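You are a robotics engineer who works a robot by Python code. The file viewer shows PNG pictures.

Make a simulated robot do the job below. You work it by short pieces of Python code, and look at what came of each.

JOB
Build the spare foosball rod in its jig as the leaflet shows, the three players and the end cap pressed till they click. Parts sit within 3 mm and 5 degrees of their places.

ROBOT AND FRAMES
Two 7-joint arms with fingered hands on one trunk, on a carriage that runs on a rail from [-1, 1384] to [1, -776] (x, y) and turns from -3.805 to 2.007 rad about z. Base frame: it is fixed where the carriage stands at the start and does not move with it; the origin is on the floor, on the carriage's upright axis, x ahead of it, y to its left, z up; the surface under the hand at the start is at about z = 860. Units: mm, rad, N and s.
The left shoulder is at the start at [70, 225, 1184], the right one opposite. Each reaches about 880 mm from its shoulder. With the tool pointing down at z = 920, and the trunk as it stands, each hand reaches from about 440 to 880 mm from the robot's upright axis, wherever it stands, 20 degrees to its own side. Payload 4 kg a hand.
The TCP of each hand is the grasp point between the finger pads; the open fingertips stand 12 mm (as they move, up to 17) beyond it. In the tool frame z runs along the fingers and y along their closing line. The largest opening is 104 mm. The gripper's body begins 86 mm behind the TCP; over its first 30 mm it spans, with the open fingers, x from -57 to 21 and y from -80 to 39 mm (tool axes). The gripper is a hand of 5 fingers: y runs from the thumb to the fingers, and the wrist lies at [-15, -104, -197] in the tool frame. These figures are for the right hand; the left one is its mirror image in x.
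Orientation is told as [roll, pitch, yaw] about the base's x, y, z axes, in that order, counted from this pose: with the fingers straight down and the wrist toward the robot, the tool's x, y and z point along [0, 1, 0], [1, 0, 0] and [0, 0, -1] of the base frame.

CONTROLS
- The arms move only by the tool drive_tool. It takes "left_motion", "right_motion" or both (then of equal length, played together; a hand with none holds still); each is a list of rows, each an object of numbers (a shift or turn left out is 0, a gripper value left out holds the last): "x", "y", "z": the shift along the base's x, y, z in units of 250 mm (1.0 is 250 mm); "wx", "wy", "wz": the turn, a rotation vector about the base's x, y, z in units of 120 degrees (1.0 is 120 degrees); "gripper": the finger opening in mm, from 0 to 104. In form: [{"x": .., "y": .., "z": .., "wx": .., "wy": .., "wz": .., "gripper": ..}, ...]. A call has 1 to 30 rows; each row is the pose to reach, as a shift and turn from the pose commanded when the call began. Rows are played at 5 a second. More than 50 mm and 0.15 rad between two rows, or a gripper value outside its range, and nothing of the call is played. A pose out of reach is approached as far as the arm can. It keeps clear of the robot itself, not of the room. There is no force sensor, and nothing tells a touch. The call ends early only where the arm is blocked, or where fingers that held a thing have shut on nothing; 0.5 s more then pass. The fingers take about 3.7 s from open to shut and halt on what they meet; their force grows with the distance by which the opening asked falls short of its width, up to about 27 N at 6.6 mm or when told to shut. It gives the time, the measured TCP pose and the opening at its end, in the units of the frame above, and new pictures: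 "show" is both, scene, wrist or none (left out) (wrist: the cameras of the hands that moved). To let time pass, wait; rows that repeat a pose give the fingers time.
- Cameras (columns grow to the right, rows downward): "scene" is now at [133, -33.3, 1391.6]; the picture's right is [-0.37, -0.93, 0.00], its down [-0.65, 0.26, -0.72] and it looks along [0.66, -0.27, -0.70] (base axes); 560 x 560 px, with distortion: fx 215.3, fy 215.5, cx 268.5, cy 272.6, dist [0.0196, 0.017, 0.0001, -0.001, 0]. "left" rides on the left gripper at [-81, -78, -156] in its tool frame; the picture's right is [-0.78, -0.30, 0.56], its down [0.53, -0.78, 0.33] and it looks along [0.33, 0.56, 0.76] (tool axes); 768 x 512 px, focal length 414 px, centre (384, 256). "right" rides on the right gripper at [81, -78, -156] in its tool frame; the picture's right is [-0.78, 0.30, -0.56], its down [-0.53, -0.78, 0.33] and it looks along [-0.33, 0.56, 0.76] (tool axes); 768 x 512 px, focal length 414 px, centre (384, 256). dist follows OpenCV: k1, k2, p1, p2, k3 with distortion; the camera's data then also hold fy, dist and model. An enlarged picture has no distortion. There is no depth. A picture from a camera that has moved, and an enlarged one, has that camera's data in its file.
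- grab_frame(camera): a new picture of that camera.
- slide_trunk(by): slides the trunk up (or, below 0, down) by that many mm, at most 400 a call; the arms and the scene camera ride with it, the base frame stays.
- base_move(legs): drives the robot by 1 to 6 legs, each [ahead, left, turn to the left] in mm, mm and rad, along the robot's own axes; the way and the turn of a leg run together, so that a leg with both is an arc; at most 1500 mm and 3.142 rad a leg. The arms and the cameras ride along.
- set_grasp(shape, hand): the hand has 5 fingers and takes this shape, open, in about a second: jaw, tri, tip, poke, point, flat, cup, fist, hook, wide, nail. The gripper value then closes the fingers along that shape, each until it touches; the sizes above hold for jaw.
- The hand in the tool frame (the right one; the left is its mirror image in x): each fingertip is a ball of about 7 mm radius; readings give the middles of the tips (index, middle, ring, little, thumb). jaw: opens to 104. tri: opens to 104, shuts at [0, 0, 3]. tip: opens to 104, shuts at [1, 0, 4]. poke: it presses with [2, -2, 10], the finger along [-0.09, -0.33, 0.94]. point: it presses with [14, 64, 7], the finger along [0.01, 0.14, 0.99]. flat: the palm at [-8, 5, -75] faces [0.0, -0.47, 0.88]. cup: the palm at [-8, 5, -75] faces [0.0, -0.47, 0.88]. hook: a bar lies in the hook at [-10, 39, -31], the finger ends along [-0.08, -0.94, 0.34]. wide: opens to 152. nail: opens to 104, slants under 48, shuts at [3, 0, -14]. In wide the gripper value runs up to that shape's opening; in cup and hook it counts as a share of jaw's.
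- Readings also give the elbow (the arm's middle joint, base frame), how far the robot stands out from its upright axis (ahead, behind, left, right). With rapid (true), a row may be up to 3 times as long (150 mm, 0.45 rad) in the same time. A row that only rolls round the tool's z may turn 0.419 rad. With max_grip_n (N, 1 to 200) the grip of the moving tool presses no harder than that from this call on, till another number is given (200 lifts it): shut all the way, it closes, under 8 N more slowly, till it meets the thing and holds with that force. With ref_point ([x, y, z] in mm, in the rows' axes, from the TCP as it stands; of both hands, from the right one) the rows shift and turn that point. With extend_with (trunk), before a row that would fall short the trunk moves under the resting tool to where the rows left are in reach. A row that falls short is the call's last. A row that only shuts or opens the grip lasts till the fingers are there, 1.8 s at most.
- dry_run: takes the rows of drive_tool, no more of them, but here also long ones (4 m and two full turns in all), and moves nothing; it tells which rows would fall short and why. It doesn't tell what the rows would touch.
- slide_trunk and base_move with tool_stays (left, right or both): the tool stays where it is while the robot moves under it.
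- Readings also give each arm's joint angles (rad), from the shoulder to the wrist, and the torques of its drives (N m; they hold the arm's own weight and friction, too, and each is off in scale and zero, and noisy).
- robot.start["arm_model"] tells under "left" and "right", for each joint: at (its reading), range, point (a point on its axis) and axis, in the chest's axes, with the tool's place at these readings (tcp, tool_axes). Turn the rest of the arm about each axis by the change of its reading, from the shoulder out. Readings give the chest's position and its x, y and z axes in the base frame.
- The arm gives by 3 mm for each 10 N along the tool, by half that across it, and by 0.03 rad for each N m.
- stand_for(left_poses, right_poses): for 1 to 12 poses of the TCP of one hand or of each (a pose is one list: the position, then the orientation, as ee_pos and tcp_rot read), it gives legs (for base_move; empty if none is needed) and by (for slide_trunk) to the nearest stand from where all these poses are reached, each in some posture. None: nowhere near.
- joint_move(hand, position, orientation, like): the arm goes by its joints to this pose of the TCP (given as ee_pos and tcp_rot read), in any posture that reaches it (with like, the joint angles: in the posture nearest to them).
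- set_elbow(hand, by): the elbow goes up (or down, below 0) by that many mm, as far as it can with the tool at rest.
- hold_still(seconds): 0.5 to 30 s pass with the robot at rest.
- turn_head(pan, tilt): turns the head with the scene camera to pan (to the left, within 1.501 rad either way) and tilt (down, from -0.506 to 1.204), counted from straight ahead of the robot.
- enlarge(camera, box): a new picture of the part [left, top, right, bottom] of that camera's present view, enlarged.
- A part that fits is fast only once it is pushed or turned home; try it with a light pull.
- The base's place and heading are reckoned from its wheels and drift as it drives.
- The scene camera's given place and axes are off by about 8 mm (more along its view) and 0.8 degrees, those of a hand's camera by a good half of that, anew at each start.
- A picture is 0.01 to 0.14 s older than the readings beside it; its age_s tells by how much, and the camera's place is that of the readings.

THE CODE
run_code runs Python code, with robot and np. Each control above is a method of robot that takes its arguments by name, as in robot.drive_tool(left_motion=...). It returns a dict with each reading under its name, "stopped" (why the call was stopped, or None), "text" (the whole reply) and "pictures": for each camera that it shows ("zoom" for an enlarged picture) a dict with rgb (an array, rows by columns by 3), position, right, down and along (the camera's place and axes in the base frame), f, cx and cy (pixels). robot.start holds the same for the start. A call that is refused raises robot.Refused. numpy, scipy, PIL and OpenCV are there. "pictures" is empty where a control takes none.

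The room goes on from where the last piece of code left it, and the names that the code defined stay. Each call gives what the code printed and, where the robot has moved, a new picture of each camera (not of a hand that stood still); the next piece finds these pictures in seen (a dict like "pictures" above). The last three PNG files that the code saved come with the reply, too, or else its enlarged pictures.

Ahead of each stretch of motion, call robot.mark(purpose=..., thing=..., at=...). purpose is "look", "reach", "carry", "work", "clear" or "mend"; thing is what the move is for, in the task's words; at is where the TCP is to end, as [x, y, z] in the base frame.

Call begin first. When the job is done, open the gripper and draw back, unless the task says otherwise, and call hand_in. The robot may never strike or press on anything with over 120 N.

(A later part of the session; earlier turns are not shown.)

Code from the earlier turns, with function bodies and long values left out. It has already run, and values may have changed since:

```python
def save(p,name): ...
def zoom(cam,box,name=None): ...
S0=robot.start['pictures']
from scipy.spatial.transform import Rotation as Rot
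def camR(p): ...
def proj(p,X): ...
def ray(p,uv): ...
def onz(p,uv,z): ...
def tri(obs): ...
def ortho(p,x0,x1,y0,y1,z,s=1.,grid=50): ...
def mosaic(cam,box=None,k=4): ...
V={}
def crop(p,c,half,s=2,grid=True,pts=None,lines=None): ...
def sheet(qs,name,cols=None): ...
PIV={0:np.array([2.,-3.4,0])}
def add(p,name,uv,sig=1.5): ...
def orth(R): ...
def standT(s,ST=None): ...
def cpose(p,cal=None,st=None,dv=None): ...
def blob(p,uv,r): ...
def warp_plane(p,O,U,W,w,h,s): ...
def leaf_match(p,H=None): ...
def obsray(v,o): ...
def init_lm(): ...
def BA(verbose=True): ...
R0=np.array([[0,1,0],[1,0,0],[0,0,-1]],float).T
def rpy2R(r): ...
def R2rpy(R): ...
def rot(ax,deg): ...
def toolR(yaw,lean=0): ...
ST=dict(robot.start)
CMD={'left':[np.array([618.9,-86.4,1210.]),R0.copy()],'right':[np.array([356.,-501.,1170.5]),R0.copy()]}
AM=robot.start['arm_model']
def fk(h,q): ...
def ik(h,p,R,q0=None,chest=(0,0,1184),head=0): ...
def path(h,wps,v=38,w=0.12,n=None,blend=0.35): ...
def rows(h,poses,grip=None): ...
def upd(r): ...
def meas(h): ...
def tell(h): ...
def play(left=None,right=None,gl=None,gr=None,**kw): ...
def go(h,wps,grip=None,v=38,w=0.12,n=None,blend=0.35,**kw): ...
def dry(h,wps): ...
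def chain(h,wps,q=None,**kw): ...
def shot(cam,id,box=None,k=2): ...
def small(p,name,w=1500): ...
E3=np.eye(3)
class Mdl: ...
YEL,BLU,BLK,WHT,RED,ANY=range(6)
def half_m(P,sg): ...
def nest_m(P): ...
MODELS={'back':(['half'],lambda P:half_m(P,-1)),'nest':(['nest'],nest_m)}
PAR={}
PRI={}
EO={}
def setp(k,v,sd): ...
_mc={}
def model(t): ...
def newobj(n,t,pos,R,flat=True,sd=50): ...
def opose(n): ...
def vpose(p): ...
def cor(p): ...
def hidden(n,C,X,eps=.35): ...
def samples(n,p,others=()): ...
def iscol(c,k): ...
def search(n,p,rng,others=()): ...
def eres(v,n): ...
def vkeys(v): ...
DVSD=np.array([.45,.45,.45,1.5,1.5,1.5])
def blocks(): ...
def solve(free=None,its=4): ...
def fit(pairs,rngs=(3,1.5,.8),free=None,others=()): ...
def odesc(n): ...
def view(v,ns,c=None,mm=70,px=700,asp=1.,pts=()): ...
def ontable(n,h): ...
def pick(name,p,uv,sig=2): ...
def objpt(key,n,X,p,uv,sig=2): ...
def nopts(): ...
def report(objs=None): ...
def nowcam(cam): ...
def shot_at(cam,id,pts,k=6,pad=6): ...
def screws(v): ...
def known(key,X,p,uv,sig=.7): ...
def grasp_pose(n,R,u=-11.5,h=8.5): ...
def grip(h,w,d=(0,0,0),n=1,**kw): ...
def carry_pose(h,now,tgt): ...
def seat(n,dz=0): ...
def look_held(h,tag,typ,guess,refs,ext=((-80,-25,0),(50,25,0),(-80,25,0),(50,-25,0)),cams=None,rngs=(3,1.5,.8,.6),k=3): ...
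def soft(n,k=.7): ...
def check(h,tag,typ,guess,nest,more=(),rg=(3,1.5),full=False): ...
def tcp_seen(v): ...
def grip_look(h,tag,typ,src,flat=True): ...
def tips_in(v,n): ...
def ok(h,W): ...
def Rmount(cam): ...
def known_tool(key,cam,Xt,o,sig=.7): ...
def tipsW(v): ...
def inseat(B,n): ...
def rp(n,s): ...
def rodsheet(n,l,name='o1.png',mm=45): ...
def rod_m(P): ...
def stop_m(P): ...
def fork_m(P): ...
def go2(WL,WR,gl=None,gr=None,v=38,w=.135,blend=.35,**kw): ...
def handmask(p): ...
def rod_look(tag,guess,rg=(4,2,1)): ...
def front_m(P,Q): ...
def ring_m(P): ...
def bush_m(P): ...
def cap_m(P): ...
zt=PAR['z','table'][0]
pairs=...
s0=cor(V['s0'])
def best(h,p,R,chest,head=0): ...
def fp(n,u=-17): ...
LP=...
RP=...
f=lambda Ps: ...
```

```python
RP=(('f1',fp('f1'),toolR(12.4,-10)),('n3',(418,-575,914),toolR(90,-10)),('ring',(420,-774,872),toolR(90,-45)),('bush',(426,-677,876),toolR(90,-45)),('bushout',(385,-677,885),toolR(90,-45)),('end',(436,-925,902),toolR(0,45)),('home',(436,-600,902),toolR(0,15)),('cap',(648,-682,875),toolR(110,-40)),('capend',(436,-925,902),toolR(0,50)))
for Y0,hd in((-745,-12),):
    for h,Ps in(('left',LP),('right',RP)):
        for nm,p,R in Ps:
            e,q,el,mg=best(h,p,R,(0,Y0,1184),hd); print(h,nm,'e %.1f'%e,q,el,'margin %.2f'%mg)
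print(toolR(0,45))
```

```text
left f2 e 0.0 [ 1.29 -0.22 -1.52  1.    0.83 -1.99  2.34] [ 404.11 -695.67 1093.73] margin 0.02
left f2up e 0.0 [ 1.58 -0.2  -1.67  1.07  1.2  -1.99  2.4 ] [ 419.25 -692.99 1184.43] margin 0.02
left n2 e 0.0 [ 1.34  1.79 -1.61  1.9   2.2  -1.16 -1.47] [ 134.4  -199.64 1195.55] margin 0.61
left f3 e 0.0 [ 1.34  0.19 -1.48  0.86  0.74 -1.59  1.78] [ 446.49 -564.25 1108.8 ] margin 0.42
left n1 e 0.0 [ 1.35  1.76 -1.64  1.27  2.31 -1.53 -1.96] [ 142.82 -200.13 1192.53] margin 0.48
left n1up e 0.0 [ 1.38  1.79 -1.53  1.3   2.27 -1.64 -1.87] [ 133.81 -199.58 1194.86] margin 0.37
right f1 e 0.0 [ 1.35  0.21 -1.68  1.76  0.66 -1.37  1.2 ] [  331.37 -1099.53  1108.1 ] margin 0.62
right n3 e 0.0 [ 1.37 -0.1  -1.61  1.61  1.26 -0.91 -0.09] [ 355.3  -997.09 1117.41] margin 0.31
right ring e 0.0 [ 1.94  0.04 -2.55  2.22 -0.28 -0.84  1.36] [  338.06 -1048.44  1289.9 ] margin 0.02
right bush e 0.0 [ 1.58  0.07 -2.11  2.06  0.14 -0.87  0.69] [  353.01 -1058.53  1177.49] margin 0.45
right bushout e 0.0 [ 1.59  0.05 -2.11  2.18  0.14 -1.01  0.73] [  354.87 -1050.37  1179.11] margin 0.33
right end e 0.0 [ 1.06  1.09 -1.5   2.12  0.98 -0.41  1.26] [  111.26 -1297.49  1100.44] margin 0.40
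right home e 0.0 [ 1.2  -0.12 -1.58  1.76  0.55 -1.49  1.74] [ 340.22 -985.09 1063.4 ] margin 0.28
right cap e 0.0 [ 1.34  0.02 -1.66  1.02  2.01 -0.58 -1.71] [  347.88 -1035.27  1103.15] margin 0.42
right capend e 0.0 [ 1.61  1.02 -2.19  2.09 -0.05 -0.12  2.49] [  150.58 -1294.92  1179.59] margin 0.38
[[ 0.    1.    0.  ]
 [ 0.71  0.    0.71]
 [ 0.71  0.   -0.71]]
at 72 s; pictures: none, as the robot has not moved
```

```python
cl,cr=CMD['left'][0],CMD['right'][0]
robot.mark(purpose='clear',thing='rod',at=[450,-400,1010])
play(left=[(cl,R0)],right=[(cr,R0)],gl=34,gr=34)
go2([(cl+[0,0,50],R0),((480,-45,1005),R0)],[(cr+[0,0,55],R0),((450,-400,1010),R0)],w=.12,v=30)
shot('scene','s22',[75,215,470,425],k=6); setp(('dv','s22'),np.zeros(6),DVSD); screws('s22')
newobj('rod','rod',*opose('rod21'),flat=False); PRI['ob','rod'][1][2:5]=[.2,.02,.01]; oth=['B1','B2','B3','rod']
fit([('s22',m) for m in('rod','B1','B2','B3','n1','n2','n3','k1','stop','f1','f2','ring0','bush0','cap0')],(1.5,.8,.6),others=oth); odesc('rod21'); odesc('rod')
_=sheet([view('s22',[b,'rod'],px=500) for b in('B1','B2','B3')],'o1.png')
```

```text
left t 74.0 pos [435.  -58.  900.3] err [ 0.3  1.  -0.2] rot err [ 0.17 -0.06  0.11] grip 34.3
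  q [ 1.45  0.18 -1.74  2.02  0.76 -1.66  1.88] tau [14.88 -0.42  7.51  1.71 -0.52 -0.2   0.05] elbow [404.3, 264.7, 1139.6] chest [1.0, -0.6, 1184.6]
  tips [[-8.0, 23.5, 4.0], [9.0, 23.4, 3.8], [25.2, -6.8, -55.1], [36.8, -7.7, -62.1], [0.7, -24.8, 3.4]]
right t 74.0 pos [ 435.3 -517.9  903.8] err [ 0.   0.1 -0.4] rot err [0.06 0.17 0.11] grip 33.1
  q [ 1.42  1.76 -1.7   1.92  1.35 -0.67  0.25] tau [ 3.83  2.93  9.86  0.78 -0.25  0.81 -0.09] elbow [23.1, -564.1, 1186.7] chest [1.0, -0.6, 1184.6]
  tips [[9.3, 24.9, 3.9], [-8.9, 22.9, 3.8], [-24.7, -7.5, -54.5], [-37.3, -7.8, -62.0], [0.1, -25.1, 3.7]]
left t 76.3 pos [ 480.1  -45.2 1004.6] err [ 0.1 -0.2 -0.4] rot err [ 0.17 -0.06  0.11] grip 34.3
  q [ 1.61  0.25 -1.55  1.97  0.97 -1.68  1.68] tau [16.13  0.48  7.87  1.05 -0.5  -0.13  0.05] elbow [404.3, 288.7, 1199.9] chest [1.0, -0.6, 1184.4]
  tips [[-8.0, 23.5, 4.0], [9.0, 23.4, 3.8], [25.2, -6.8, -55.1], [36.8, -7.7, -62.1], [0.7, -24.8, 3.4]]
right t 76.3 pos [ 451.6 -399.9 1011.7] err [1.6 0.1 1.7] rot err [-0.06  0.06  0.11] grip 33.1
  q [ 1.5   1.65 -1.42  2.2   1.26 -1.09  0.63] tau [ 5.    1.11  8.99 -0.47 -0.41  0.64 -0.13] elbow [60.6, -563.1, 1185.4] chest [1.0, -0.6, 1184.4]
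  tips [[9.3, 24.9, 3.9], [-8.9, 22.9, 3.8], [-24.7, -7.5, -54.5], [-37.3, -7.8, -62.0], [0.1, -25.1, 3.7]]
s22 sc1n off mm [0.21 0.04] [1.07 1.04]
s22 sc2f off mm [0.06 0.07] [1.07 1.04]
s22 sc2n off mm [0.16 0.13] [1.04 1.04]
s22 sc3f off mm [0.06 0.05] [1.11 1.02]
s22 sc3n off mm [-0.02  0.04] [1.08 1.04]
s22/rod:220,0.20 s22/B1:77,0.17 s22/B2:69,0.32 s22/B3:73,0.33 s22/n1:20,0.24 s22/n2:21,0.24 s22/n3:21,0.14 s22/k1:16,0.14 s22/stop:24,0.09 s22/f1:104,0.29 s22/f2:89,0.21 s22/ring0:46,0.10 s22/bush0:78,0.15 s22/cap0:7,1.74
rod21 [434.47 242.76 902.06] rpy [90.01 -0.    0.12] +- [0.36 0.32 0.49 0.07 0.01 0.05]
rod [434.46 242.68 902.02] rpy [90.   -0.    0.05] +- [0.29 0.32 0.18 0.02 0.01 0.03]
at 76 s; pictures: scene, right, left, o1.png
```

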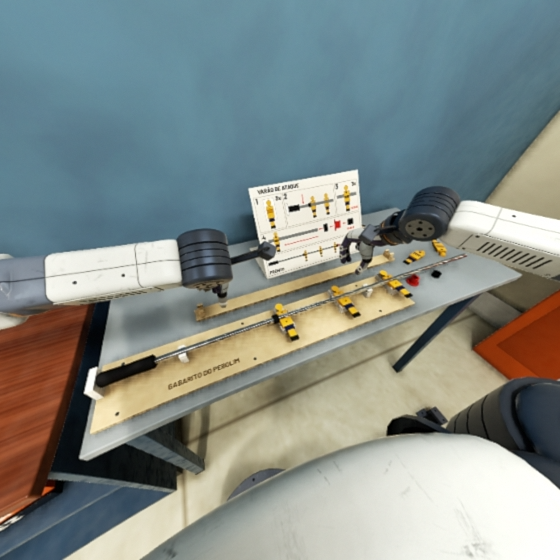

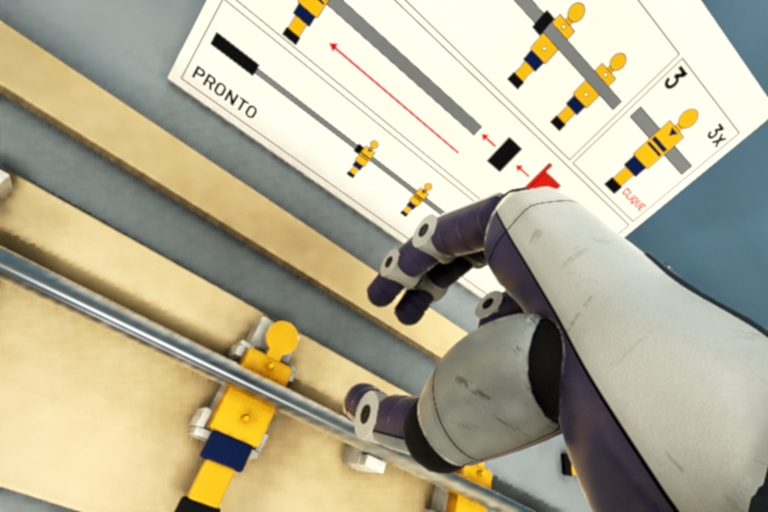

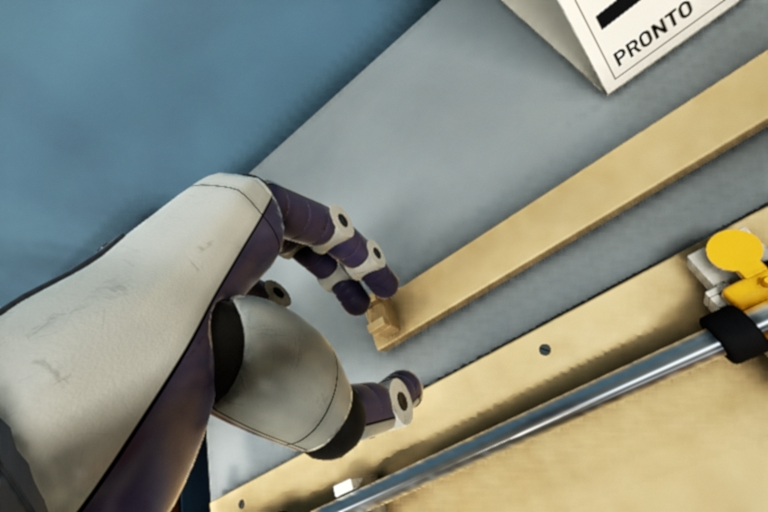

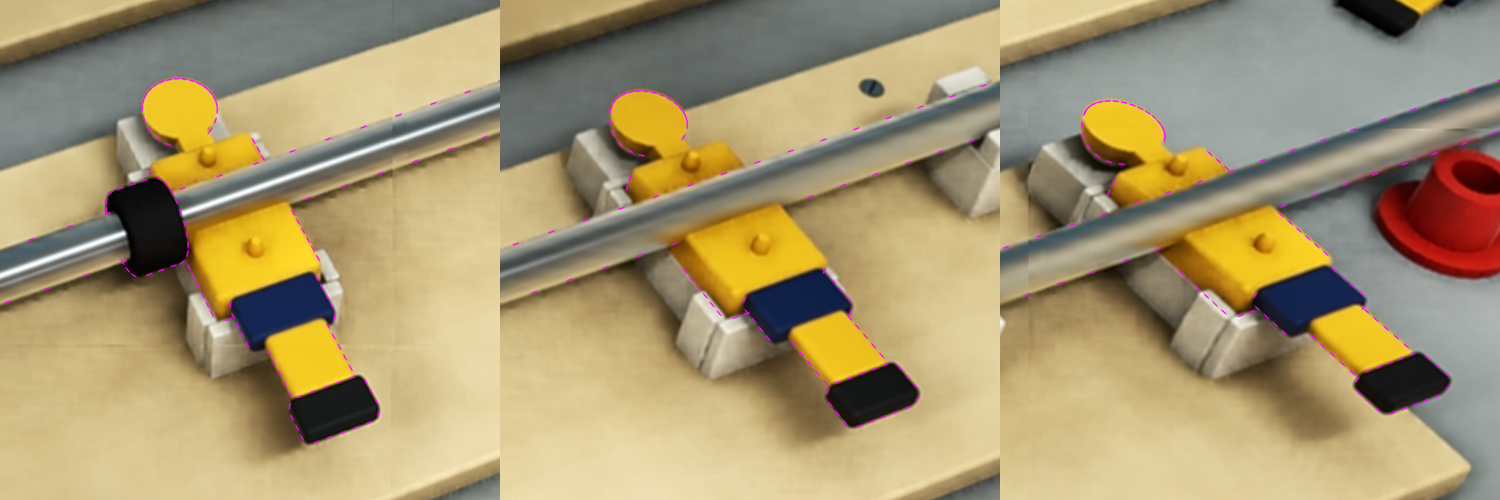

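```python
EO.pop(('s22','cap0'),None)
before=dict(ST); cmd_before={h:[a.copy() for a in CMD[h]] for h in CMD}
robot.mark(purpose='reach',thing='front half of the second player',at=fp('f2').tolist())
r=upd(robot.base_move(legs=[[0.7,-745,0],[0,0,-0.21]])); print(r['text'])
robot.mark(purpose='look',thing='jig',at=[float(a) for a in ST['left_ee_pos']])
r=upd(robot.turn_head(pan=0.6,tilt=0.85)); print(r['head pan, tilt'])
```

```text
t: 81.5
left_ee_pos: [463.6, -887.6, 1005.7]
left_tcp_rot: [0.0, -0.003, -0.196]
left_grip_width: 34.3
left_shape: tri
left_fingertips: [[-8.0, 23.5, 4.0], [9.0, 23.4, 3.8], [25.2, -6.8, -55.1], [36.8, -7.7, -62.1], [0.7, -24.8, 3.4]]
left_joint angles: [1.607, 0.248, -1.548, 1.97, 0.974, -1.677, 1.684]
left_joint torques: [15.86, 1.01, 8.12, 1.01, -0.49, -0.15, 0.03]
left_elbow: [455.0, -543.6, 1196.4]
right_ee_pos: [364.8, -1229.6, 1009.6]
right_tcp_rot: [0.002, 0.001, -0.196]
right_grip_width: 33.1
right_shape: tri
right_fingertips: [[9.3, 24.9, 3.9], [-8.9, 22.9, 3.8], [-24.7, -7.5, -54.5], [-37.3, -7.8, -62.0], [0.1, -25.1, 3.7]]
right_joint angles: [1.503, 1.646, -1.424, 2.196, 1.26, -1.089, 0.628]
right_joint torques: [5.31, 1.37, 9.49, -0.36, -0.38, 0.59, -0.14]
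right_elbow: [-49.0, -1314.1, 1189.1]
trunk travel left (down, up): [-679.0, 261.0]
robot x, y, heading: [0.0, -745.5, -0.197]
stands out: [541.0, 588.0, 2332.0, 632.0]
chest position: [1.2, -749.9, 1184.3]
chest axes: [[0.9805, -0.1963, 0.0006], [0.1963, 0.9805, 0.0003], [-0.0007, -0.0002, 1.0]]
head pan, tilt: [-0.382, 0.773]
[0.599, 0.85]
at 83 s; pictures: scene, right, left
```

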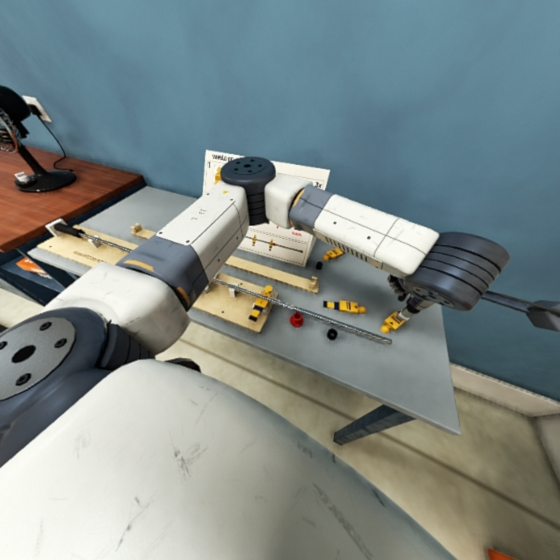

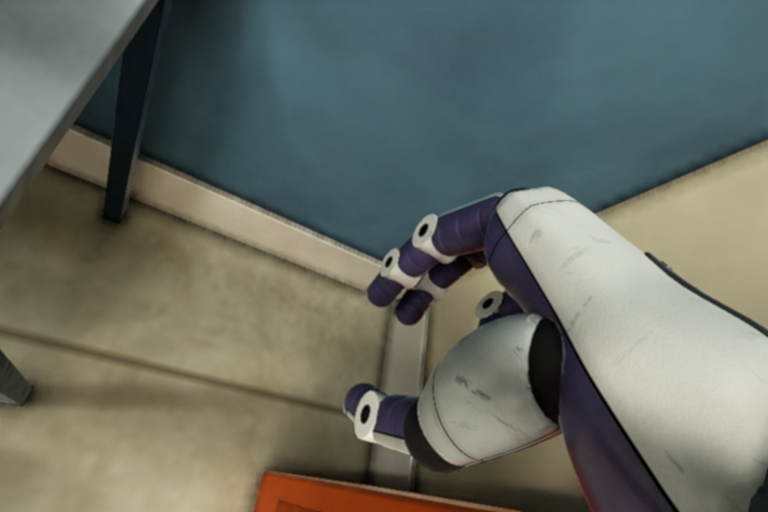

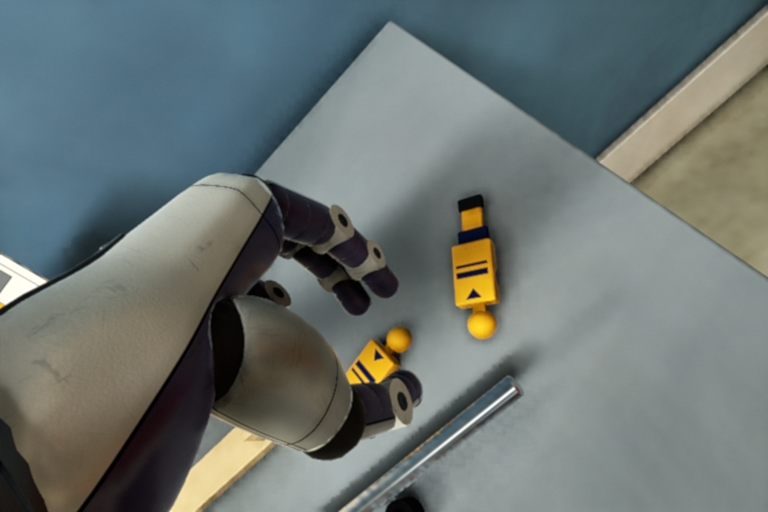

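```python
CUR=1; PIV[1]=np.array([1.,-749,0]); setp(('st',1),np.zeros(3),[8,15,20]); setp(('hd',1),np.zeros(6),[1.5,1.5,1.5,4,4,4])
def vpose(p):
    c=PAR['cal',p['cam']]+PAR.get(('dv',p['id']),0)+(PAR.get(('hd',p['stand']),0) if p['cam']=='scene' else 0)
    R=orth(camR(p).T); pos=p['position']+R@c[:3]; R=R@Rot.from_rotvec(c[3:]*1e-3).as_matrix()
    e=PAR['st',p['stand']]; Rz=Rot.from_rotvec([0,0,e[2]*1e-3]).as_matrix(); pv=PIV[p['stand']]
    return Rz@(pos-pv)+pv+[e[0],e[1],0],Rz@R
def vkeys(v):
    s=V[v]['stand']; return [('cal',V[v]['cam']),('dv',v),('st',s)]+([('hd',s)] if V[v]['cam']=='scene' and ('hd',s) in PAR else [])
handmask(shot('left','l23',[310,175,560,512],k=3)); shot('scene','s23',[25,205,425,355],k=6)
for v in('l23','s23'): setp(('dv',v),np.zeros(6),DVSD)
Q=sheet([view('l23',['f2'],px=500),view('l23',['rod'],rp('rod',1120),50,500),view('s23',['B3','rod','n3'],px=500),view('s23',['f1'],px=500),view('s23',['f3','cap0'],px=500,mm=90),view('s23',['bush0','ring0'],(423,-725,870),px=500,mm=90)],'o1.png',3)
```

```text
at 83 s; pictures: o1.png
```

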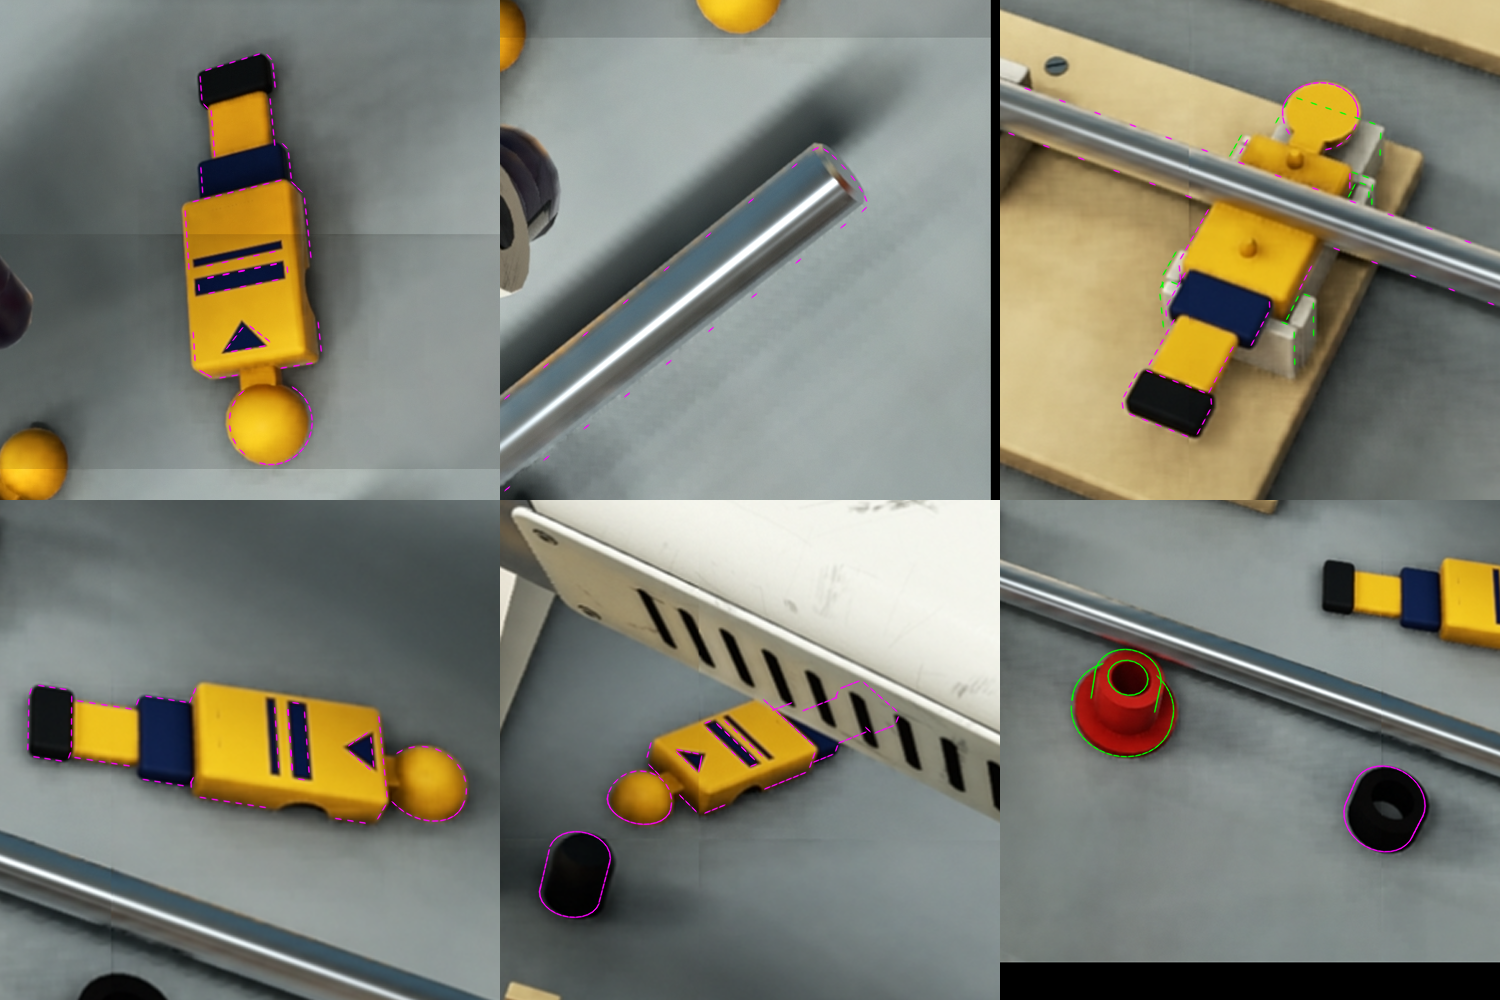

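```python
setp(('sh','str'),[-5.4,-.9,-11.1,-9.1,12.7,9.5,16.6,7],.5); screws('s23')
old=[k for k in EO if k[1] in('f1','f2','f3')]
new=[('l23','f2'),('l23','f1'),('l23','rod')]+[('s23',n) for n in('B3','n3','f1','f3','f2','cap0','bush0','ring0','rod','stop','k2')]
fit(new,(2,1.2),[('dv','l23'),('dv','s23'),('st',1),('hd',1)],others=['rod','B3']); fit(old,(.7,),'obj'); fit(new,(.9,.6),others=['rod','B3']); report(['f1','f2','f3','cap0','bush0','ring0','rod','B1','B2','B3']); print(PAR['hd',1],PAR['dv','l23'],rp('rod',PAR['sh','rod'][6]))
def W_of(p,R):
    e=PAR['st',CUR]; Rz=Rot.from_rotvec([0,0,e[2]*1e-3]).as_matrix(); return Rz@(p-PIV[CUR])+PIV[CUR]+[e[0],e[1],0],Rz@R
def measW(h): return W_of(*meas(h))
def tell(h):
    p,R=measW(h)
    print(h,'t',ST['t'],'pos',p,'err',p-CMD[h][0],'rot err',np.degrees(Rot.from_matrix(R@CMD[h][1].T).as_rotvec()),'grip',ST[h+'_grip_width'])
    print('  q',np.array(ST[h+'_joint angles']),'tau',np.array(ST[h+'_joint torques']),'elbow',ST[h+'_elbow'],'chest',ST['chest position']); print('  tips',np.array(ST[h+'_fingertips']).tolist())
def rows(h,poses,grip=None):
    out=[]; Rz=Rot.from_rotvec([0,0,-PAR['st',CUR][2]*1e-3]).as_matrix()
    for i,(p,R) in enumerate(poses):
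        d=Rz@(p-CMD[h][0])/250; r=Rz@np.degrees(Rot.from_matrix(R@CMD[h][1].T).as_rotvec())/120
        o=dict(zip(('x','y','z','wx','wy','wz'),map(float,np.r_[d,r])))
        if grip is not None: o['gripper']=float(grip[i] if np.ndim(grip) else grip)
        out.append(o)
    return out
hd=np.degrees(np.mean([R2rpy(measW(h)[1])[2] for h in CMD]))-.08; Rz=rot('z',hd)
tt=np.mean([measW(h)[0]-Rz@cmd_before[h][0] for h in CMD],0); tt[2]=0
for h in CMD: CMD[h]=[Rz@cmd_before[h][0]+tt,Rz@R0]; tell(h)
print(tcp_seen('l23')[0])
Rf2=toolR(57.1,-12); gf2=grasp_pose('f2',Rf2,-17,8.8); Rf3=toolR(50.3,0); gf3=grasp_pose('f3',Rf3,-22,8.8)
ok('left',[(gf2+[0,0,60],Rf2),(gf2,Rf2),(gf2+[0,0,85],Rf2),((480,-650,985),toolR(-15,-12)),((418,-385,960),toolR(-90,-12)),((418,-385,914),toolR(-90,-12)),((418,-385,970),toolR(-90,-12)),((520,-700,1000),toolR(0,-5)),(gf3+[-20,-20,80],Rf3),(gf3,Rf3),(gf3+[-10,-20,80],Rf3),((520,-700,1000),toolR(0,0)),((413,-195,960),toolR(-90,0)),((413,-195,914),toolR(-90,0))])
```

```text
s23 sc1n off mm [1.3  0.45] [1.15 1.02]
s23 sc3f off mm [1.06 0.27] [1.08 0.99]
s23 sc3n off mm [0.88 0.31] [1.07 1.02]
l23/f2:112,0.49 l23/f1:none l23/rod:31,0.49 s23/B3:75,0.57 s23/n3:27,0.80 s23/f1:109,0.92 s23/f3:80,0.38 s23/f2:90,0.47 s23/cap0:40,1.65 s23/bush0:84,0.75 s23/ring0:46,1.24 s23/rod:164,0.29 s23/stop:24,0.22 s23/k2:18,0.47
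s0/f1:103,0.40 s0/f2:90,0.26 s0/f3:58,0.35 r21b/f3:79,0.47 s18/f1:104,0.41 s18/f2:71,0.34 s22/f1:104,0.41 s22/f2:89,0.28
l23/f2:110,0.27 l23/f1:none l23/rod:30,0.57 s23/B3:77,0.35 s23/n3:27,0.67 s23/f1:109,0.33 s23/f3:80,0.30 s23/f2:88,0.33 s23/cap0:40,0.40 s23/bush0:84,0.23 s23/ring0:46,0.19 s23/rod:161,0.30 s23/stop:24,0.16 s23/k2:18,0.20
('cal', 'scene') [ -4.16   0.43 -10.23  13.    -1.51  -0.5 ] +- [0.31 0.32 0.35 0.54 0.56 0.5 ]
('cal', 'left') [ 1.38 -0.36  3.91 -2.3   7.08  5.11] +- [0.22 0.22 0.26 0.71 0.72 0.67]
('cal', 'right') [-3.41 -5.19  5.61 -2.41 10.55  1.97] +- [0.22 0.17 0.25 0.59 0.54 0.55]
('st', 0) [0. 0. 0.] +- [0. 0. 0.]
('z', 'board') [871.65] +- [0.24]
('z', 'table') [859.44] +- [0.24]
('sh', 'half') [-29.92  20.    15.97  12.69 -44.56  12.56   6.19 -63.43   8.76   4.2  -74.64  10.65   6.18  34.01  11.02   7.15   1.98] +- 
('sh', 'nest') [-34.89 -30.95  19.8   16.76  20.96 -20.21  14.14  21.03  23.67   9.61  45.77  14.88   4.42  17.76] +- 
('sh', 'rod') [ 109.51   15.11    6.96  404.6   420.63   12.41 1143.93] +- 
('sh', 'stop') [24.99 13.85 44.45] +- 
('sh', 'fork') [14.86  7.81 22.98  8.   31.95] +- 
('sh', 'str') [ -5.62  -0.79 -11.63  -9.15  12.77   9.24  16.72   6.72] +- 
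('sh', 'ring') [12.4  16.17  7.6 ] +- 
('sh', 'bush') [18.87  4.11 11.96 23.99  7.14] +- 
('sh', 'cap') [10.23 22.82  4.35] +- 
('st', 1) [-1.32 -1.51  1.77] +- [0.65 0.91 1.56]
f1 [ 524.46 -805.1   859.53] rpy [  0.    -0.   -77.61] +- [0.28 0.3  0.25 0.   0.   0.06]
f2 [ 523.5  -919.84  859.45] rpy [  0.     0.   147.14] +- [0.33 0.37 0.25 0.   0.   0.06]
f3 [ 729.09 -715.32  859.43] rpy [ -0.    -0.   140.29] +- [0.3  0.3  0.25 0.   0.   0.08]
cap0 [ 648.93 -683.18  859.4 ] rpy [-0. -0. -0.] +- [0.28 0.27 0.25 0.   0.   0.01]
bush0 [ 425.93 -676.9   859.4 ] rpy [-0.  0. -0.] +- [0.23 0.23 0.24 0.   0.   0.01]
ring0 [ 420.7  -774.82  859.39] rpy [-0.  0. -0.] +- [0.27 0.28 0.25 0.   0.   0.01]
rod [434.51 242.77 902.  ] rpy [90.   -0.    0.05] +- [0.27 0.31 0.18 0.01 0.01 0.03]
B1 [ 435.37 -194.85  902.04] rpy [ 0.11 -0.11 -0.54] +- [0.15 0.13 0.24 0.12 0.04 0.04]
B2 [ 435.24 -385.01  902.16] rpy [-0.   -0.11  0.15] +- [0.16 0.14 0.24 0.13 0.05 0.05]
B3 [ 435.49 -574.37  902.12] rpy [-0.04 -0.06  0.02] +- [0.2  0.19 0.24 0.16 0.06 0.07]
[-1.56 -0.77  1.09  0.93  1.22  1.4 ] [ 0.36  0.05  0.22  0.1  -1.35 -0.69] [ 435.51 -901.15  902.1 ]
left t 83.1 pos [ 461.92 -887.19 1006.4 ] err [-0.67  0.39  1.4 ] rot err [-0.03 -0.17  0.08] grip 34.3
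  q [ 1.61  0.25 -1.55  1.97  0.97 -1.68  1.68] tau [16.22  0.72  8.06  0.83 -0.46 -0.14 -0.02] elbow [455.0, -543.6, 1196.4] chest [1.4, -749.5, 1184.8]
  tips [[-8.0, 23.5, 4.0], [9.0, 23.4, 3.8], [25.2, -6.8, -55.1], [36.8, -7.7, -62.1], [0.7, -24.8, 3.4]]
right t 83.1 pos [  364.83 -1230.36  1009.4 ] err [ 0.67 -0.39 -0.6 ] rot err [0.13 0.09 0.08] grip 33.1
  q [ 1.5   1.65 -1.42  2.2   1.26 -1.09  0.63] tau [ 5.28  1.69  9.44 -0.31 -0.4   0.56 -0.18] elbow [-49.0, -1314.1, 1189.1] chest [1.4, -749.5, 1184.8]
  tips [[9.3, 24.9, 3.9], [-8.9, 22.9, 3.8], [-24.7, -7.5, -54.5], [-37.3, -7.8, -62.0], [0.1, -25.1, 3.7]]
[ 462.88 -887.82 1005.06]
every row is in reach
at 83 s; pictures: scene
```

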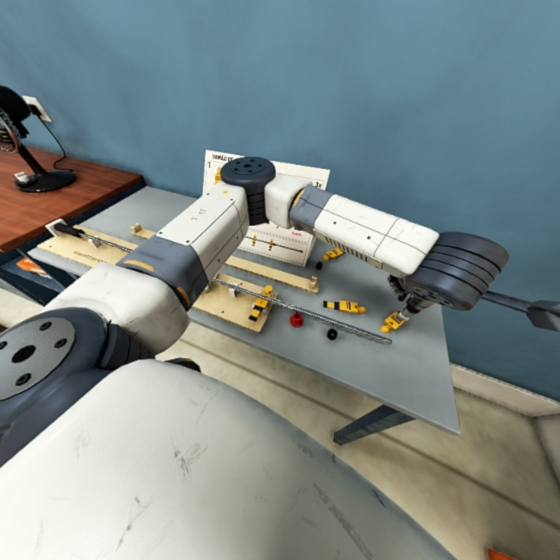

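```python
robot.mark(purpose='reach',thing='front half of the second player',at=gf2.tolist())
upd(robot.set_grasp(shape='tip',hand='left'))
go('left',[(gf2+[-3,2,58],Rf2),(gf2+[0,0,35],Rf2)],grip=46,w=.135)
def approach_look(h,tag,n):
    v=h[0]+tag; handmask(shot(h,v,[200,200,584,456] if h=='left' else [184,200,568,456],k=2)); setp(('dv',v),np.zeros(6),DVSD); fit([(v,n)],(3,1.5),[('dv',v)]); fit([(v,n)],(.7,)); odesc(n)
    err=tcp_seen(v)[0]-CMD[h][0]; print(PAR['dv',v],'err',err,'stand',PAR['st',CUR])
    sheet([view(v,[n],px=800,asp=.7,mm=80,pts=tipsW(v))],'o1.png'); return err
err=approach_look('left','24','f2')
```

```text
left t 87.0 pos [ 535.7  -931.46  908.1 ] err [-1.49 -2.78  1.54] rot err [ 0.08  0.12 -0.05] grip 44.7
  q [ 1.42 -0.13 -1.65  1.27  0.94 -1.93  2.6 ] tau [17.35 -0.1   6.72  1.52 -0.36 -0.5   0.05] elbow [425.4, -668.5, 1131.0] chest [0.5, -748.4, 1184.3]
  tips [[-0.2, 29.9, 3.8], [8.5, -3.7, -46.8], [25.2, -6.8, -55.1], [36.8, -7.7, -62.1], [0.0, -30.3, 2.6]]
l24/f2:37,0.82
l24/f2:37,0.73
f2 [ 523.45 -919.85  859.47] rpy [  0.     0.   147.13] +- [0.33 0.37 0.25 0.   0.   0.06]
[ 0.05 -0.32  0.41  0.82 -0.12 -0.34] err [ 1.03 -0.27 -0.16] stand [-1.05 -1.3   2.89]
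at 87 s; pictures: scene, left, o1.png
```

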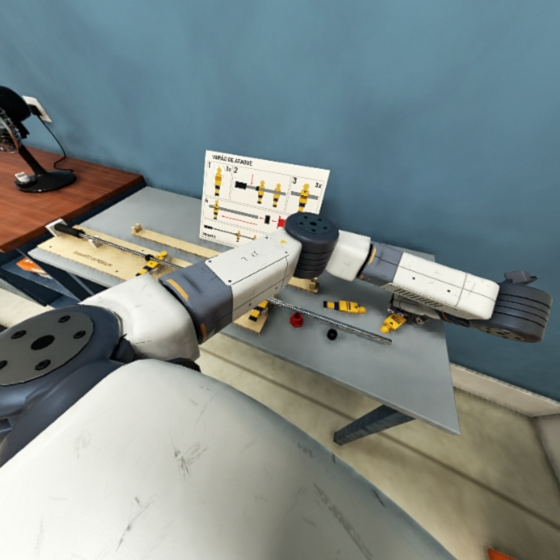

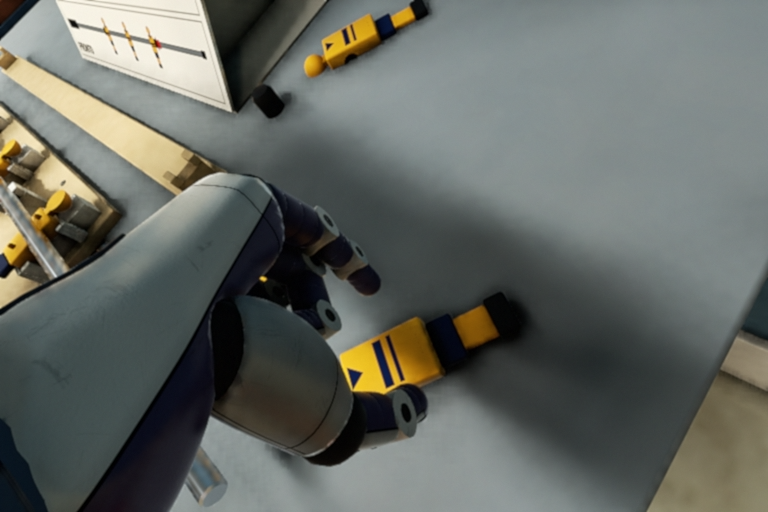

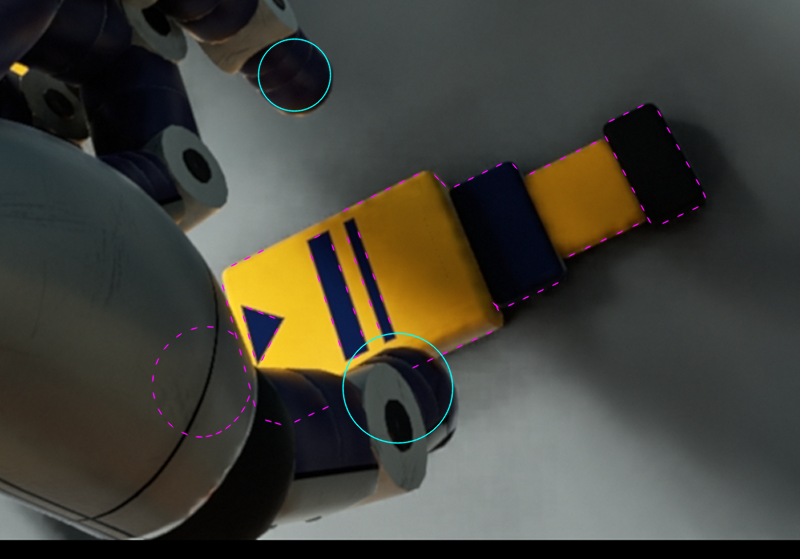

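```python
def front_m(P,Q):
    m=half_m(P,1); a,b,c,d,w,ta,tb,tw,dt=Q; t=P[3]+dt
    for u in(a,b,c,d): m.line([u,-w,t],[u,w,t],E3[2],5,YEL)
    for s in(-1,1): m.line([a,s*w,t],[b,s*w,t],E3[2],1,YEL); m.line([ta,0,t],[tb,s*tw,t],E3[2],3,YEL)
    m.line([tb,-tw,t],[tb,tw,t],E3[2],3,YEL); return m
setp(('sh','str'),np.r_[PAR['sh','str'],.2],.5); MODELS['front']=(['half','str'],front_m); _mc.clear(); solve(); print(PAR['sh','str'],PAR['sh','half'],PAR['z','table'])
def pinch(h,g,R,w0=46,w1=22,F=14):
    ps=path(h,[(g+[0,0,12],R),(g,R)],v=14); n=len(ps)
    return play(**{h:ps+[ps[-1]],'gl' if h=='left' else 'gr':[w0]*n+[w1]},max_grip_n=F)
err=tcp_seen('l24')[0]-CMD['left'][0]
pinch('left',grasp_pose('f2',Rf2,-17,8.9)-err,Rf2)
_=grip_look('left','25','front','f2'); print(tips_in('l25','g25'))
```

```text
[ -5.54  -0.72 -11.58  -9.07  12.81   9.21  16.77   6.63   0.41] [-29.93  19.95  15.95  12.51 -44.58  12.58   6.14 -63.43   8.78   4.16 -74.65  10.66   6.16  34.    11.03   7.15   1.83] [859.49]
left t 89.4 pos [ 536.06 -928.33  872.7 ] err [-0.03  0.11  0.82] rot err [0.08 0.12 0.  ] grip 30.3
  q [ 1.38 -0.13 -1.7   1.24  0.93 -1.87  2.62] tau [18.04 -1.38  6.55  1.61 -0.35 -0.44 -0.01] elbow [421.8, -669.6, 1116.3] chest [-0.2, -748.8, 1183.1]
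  tips [[-1.3, 21.5, 3.7], [9.3, -3.7, -52.6], [24.2, -6.8, -61.3], [36.1, -7.1, -66.4], [-0.2, -20.3, 3.4]]
l25/g25:47,0.44
f2 [ 523.38 -919.83  859.52] rpy [  0.     0.   147.12] +- [0.33 0.37 0.25 0.   0.   0.06]
g25 [ 525.76 -918.74  860.14] rpy [ -1.81   1.91 145.13] +- [0.19 0.22 0.44 1.29 1.06 0.37]
[[-16.07 -21.24   7.78]
 [-16.32  20.55   9.19]]
at 89 s; pictures: scene, left, o1.png
```

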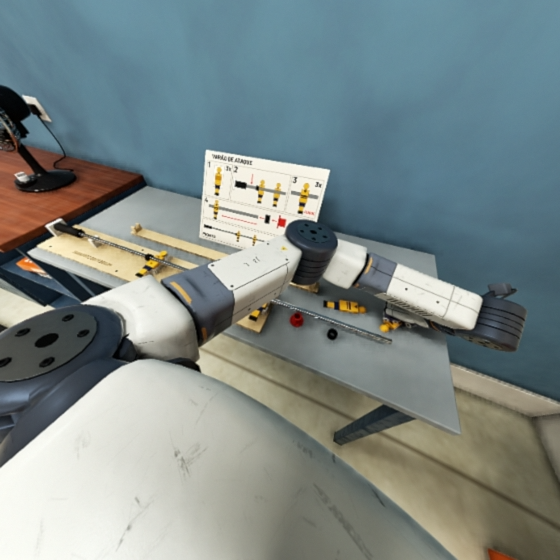

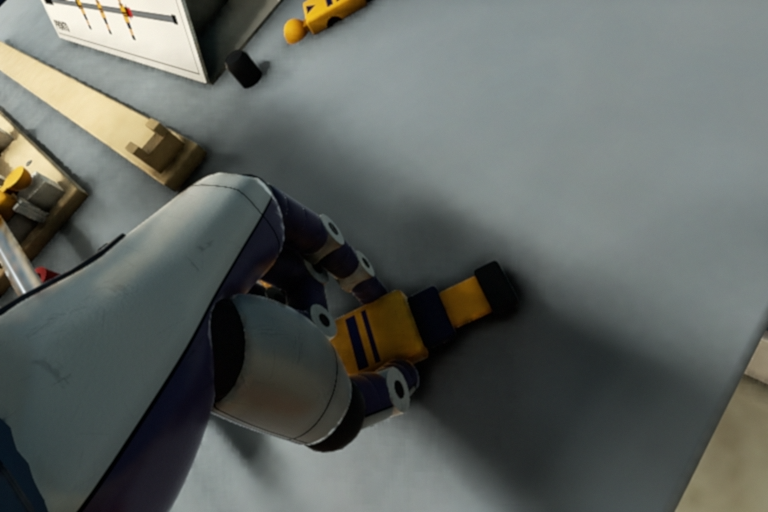

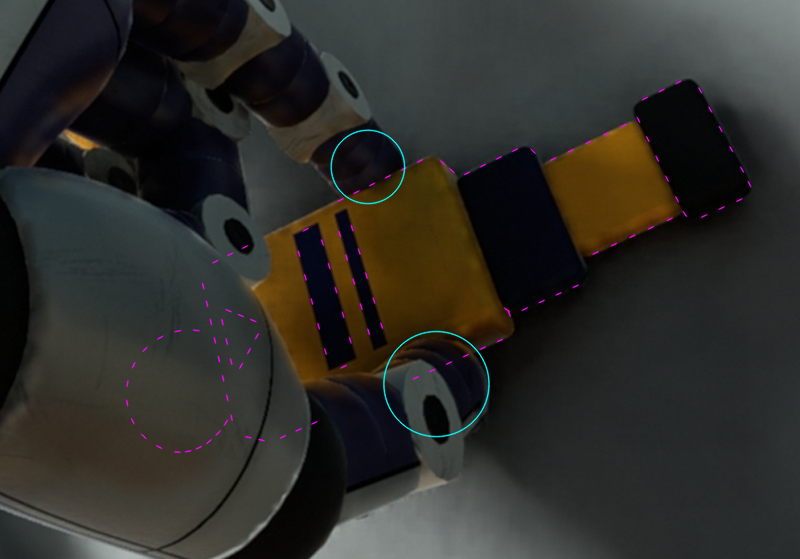

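```python
def over(B,dz): t,R=opose(B); return t+[0,0,dz],rot('z',Rot.from_matrix(R).as_euler('xyz',degrees=True)[2])
hov=over('B2',12); pt,Rt=carry_pose('left',(np.array([524.3,-919.2,859.7]),rot('z',145.3)),hov); c=CMD['left']
W=[(c[0]+[0,0,85],c[1]),((480,-660,985),toolR(-15,-12)),(pt+[0,0,35],Rt),(pt,Rt)]
def checkF(h,tag,guess,i,more=(),rg=(3.5,2,1.2)):
    n='h'+tag; vh,vs=h[0]+tag,'s'+tag; B,N='B%d'%i,'n%d'%i; y=opose(N)[0][1]
    p=shot(h,vh,[192,0,576,504],k=2); shot_at('scene',vs,[(490,y+125,900),(345,y+125,870),(345,min(y-125,-600),900),(490,min(y-125,-600),920)]); screws(vh); screws(vs)
    for v in(vh,vs): setp(('dv',v),np.zeros(6),DVSD)
    newobj(n,'front',*guess,flat=False); oth=[n,B,'rod']+[m for m in more if m[0]!='n']
    far=[(v,m) for v in(vh,vs) for m in (N,)+tuple(more)]
    fit(far,(2.5,1.2),[('dv',vh),('dv',vs)],others=oth); fit([(vh,n),(vs,n)],rg,'obj',others=oth)
    fit([(vh,n),(vs,n),(vh,B),(vs,B)]+far,(.9,.6),others=oth)
    odesc(B); odesc(n); print('dv',PAR['dv',vh],PAR['dv',vs],PAR['st',CUR]); relto(n,B)
    return sheet([view(v,[n,B,N,'rod'],px=750,asp=.8) for v in (vh,vs)],'o1.png')
def relto(n,B):
    t,R=opose(n); tb,Rb=opose(B); print(n,'rel to',B,(t-tb)@Rb,'rpy',Rot.from_matrix(Rb.T@R).as_euler('xyz',degrees=True))
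if ok('left',W):
    robot.mark(purpose='carry',thing='front half of the second player',at=(pt-[0,0,11]).tolist())
    go('left',W,w=.135)
    _=checkF('left','26',hov,2,['B3','n3'])
```

```text
every row is in reach
left t 94.8 pos [ 421.11 -382.93  927.6 ] err [0.82 1.26 1.28] rot err [ 0.06 -0.2  -0.1 ] grip 27.7
  q [ 1.65  1.67 -1.85  1.76  2.21 -1.39 -1.31] tau [ 5.1  -0.16  7.76  1.57  0.47 -0.07 -0.07] elbow [168.3, -206.0, 1176.4] chest [0.6, -749.4, 1184.0]
  tips [[-0.9, 21.6, 4.0], [9.6, -3.6, -57.8], [24.8, -5.7, -66.8], [37.1, -5.4, -69.5], [0.4, -21.3, 1.7]]
l26 sc3n off mm [ 1.34 -1.33] [1.05 1.03]
s26 sc3f off mm [0.03 0.13] [1.07 1.02]
s26 sc3n off mm [-0.05  0.19] [1.03 1.  ]
l26/n2:15,1.28 l26/B3:83,0.25 l26/n3:19,0.38 s26/n2:11,0.09 s26/B3:85,0.23 s26/n3:30,0.57
l26/h26:69,0.49 s26/h26:81,1.23
l26/h26:68,0.47 s26/h26:81,0.23 l26/B2:22,0.28 s26/B2:43,0.25 l26/n2:14,0.51 l26/B3:83,0.22 l26/n3:17,0.28 s26/n2:12,0.26 s26/B3:85,0.22 s26/n3:31,0.61
B2 [ 435.26 -385.04  902.18] rpy [ 0.03 -0.11  0.16] +- [0.16 0.14 0.23 0.13 0.04 0.04]
h26 [ 438.07 -382.92  914.31] rpy [1.39 0.79 2.76] +- [0.17 0.17 0.28 0.5  0.17 0.1 ]
dv [-0.19  0.2   0.37 -1.22  0.93  0.66] [ 0.04  0.02 -0.06 -0.01 -0.1  -0.05] [-0.24 -0.27  0.31]
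h26 rel to B2 [ 2.83  2.12 12.12] rpy [1.37 0.9  2.6 ]
at 95 s; pictures: scene, left, o1.png
```

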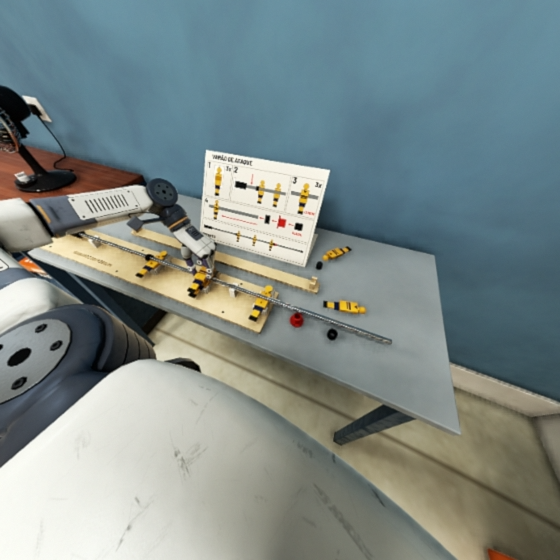

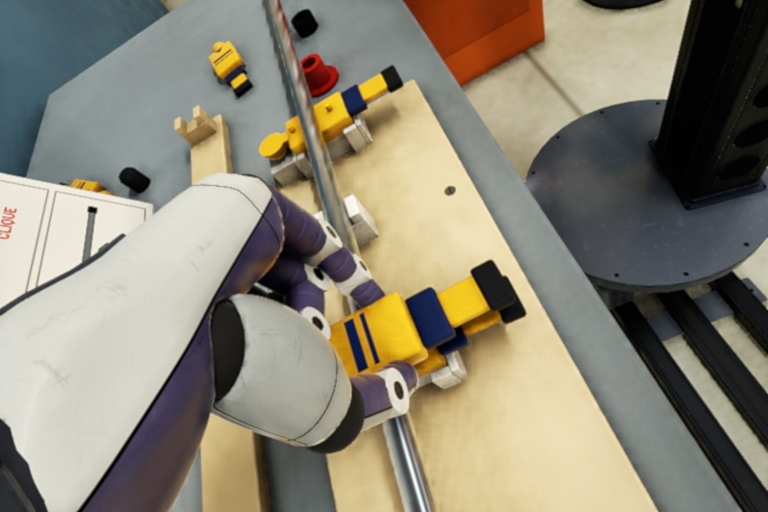

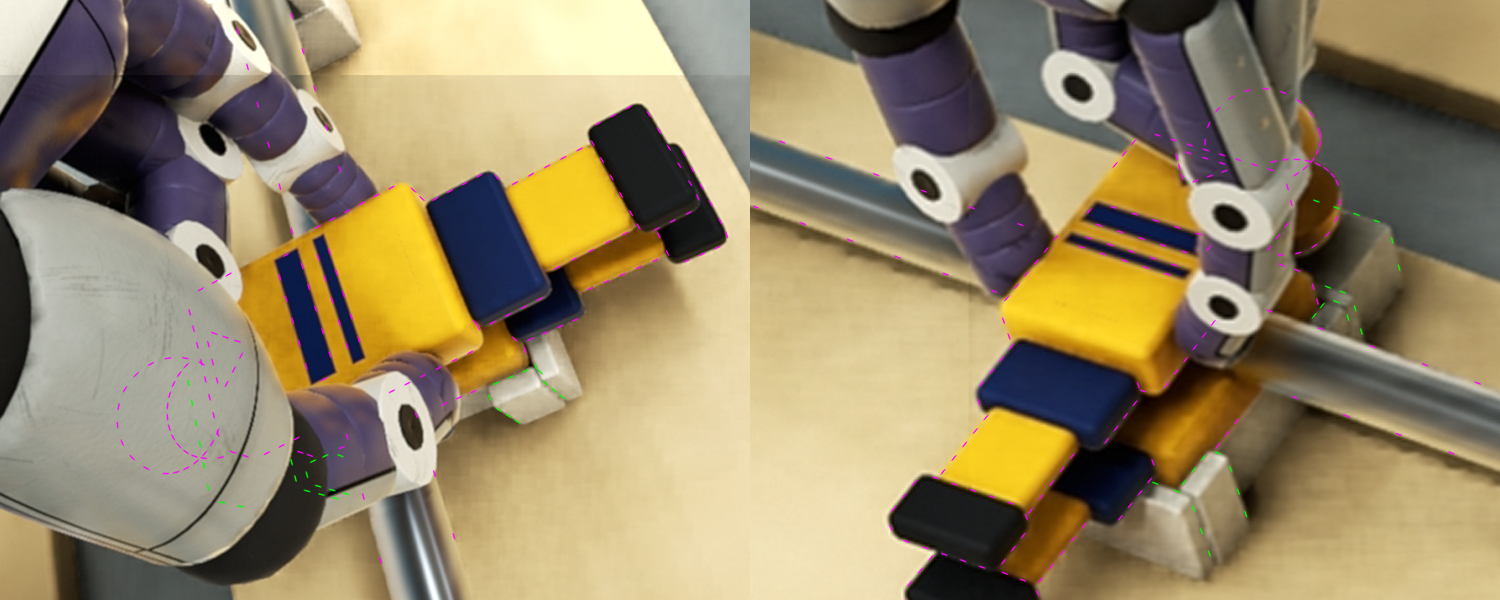

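```python
now=soft('h26',.9)
r=play(left=[carry_pose('left',now,over('B2',dz)) for dz in (10.5,9,7.8)])
_=checkF('left','27',over('B2',7.8),2,['B3','n3'],rg=(2,1.2))
```

```text
left t 95.7 pos [ 419.64 -385.34  923.1 ] err [ 2.36 -0.08  1.34] rot err [ 0.09  0.15 -0.11] grip 28.9
  q [ 1.64  1.66 -1.85  1.75  2.23 -1.39 -1.37] tau [ 5.04 -1.16  7.64  1.05  0.6  -0.08 -0.09] elbow [169.9, -207.2, 1176.9] chest [0.7, -749.4, 1184.0]
  tips [[-1.2, 19.1, 3.9], [9.6, -3.6, -57.8], [24.8, -5.7, -66.8], [37.1, -5.4, -69.5], [2.1, -20.9, 2.0]]
l27 sc3n off mm [-0.12 -0.6 ] [1.07 1.04]
s27 sc3f off mm [0.09 0.05] [1.07 1.02]
s27 sc3n off mm [0.02 0.08] [1.03 1.01]
l27/n2:13,0.31 l27/B3:81,0.23 l27/n3:22,0.52 s27/n2:8,0.09 s27/B3:87,0.18 s27/n3:29,0.58
l27/h27:64,0.63 s27/h27:60,0.71
l27/h27:71,0.71 s27/h27:81,0.27 l27/B2:13,0.39 s27/B2:37,0.38 l27/n2:12,0.26 l27/B3:81,0.19 l27/n3:22,0.48 s27/n2:8,0.15 s27/B3:87,0.20 s27/n3:29,0.56
B2 [ 435.29 -385.05  902.18] rpy [ 0.02 -0.09  0.16] +- [0.15 0.14 0.23 0.13 0.04 0.04]
h27 [ 434.97 -386.81  910.34] rpy [ 1.05  0.68 -5.39] +- [0.17 0.18 0.28 0.53 0.17 0.11]
dv [ 0.07  0.12  0.19 -1.68  0.4   0.12] [ 0.07  0.09  0.06  0.06 -0.09  0.25] [-0.19 -0.31  0.44]
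h27 rel to B2 [-0.31 -1.76  8.16] rpy [ 1.02  0.77 -5.55]
at 96 s; pictures: scene, left, o1.png
```

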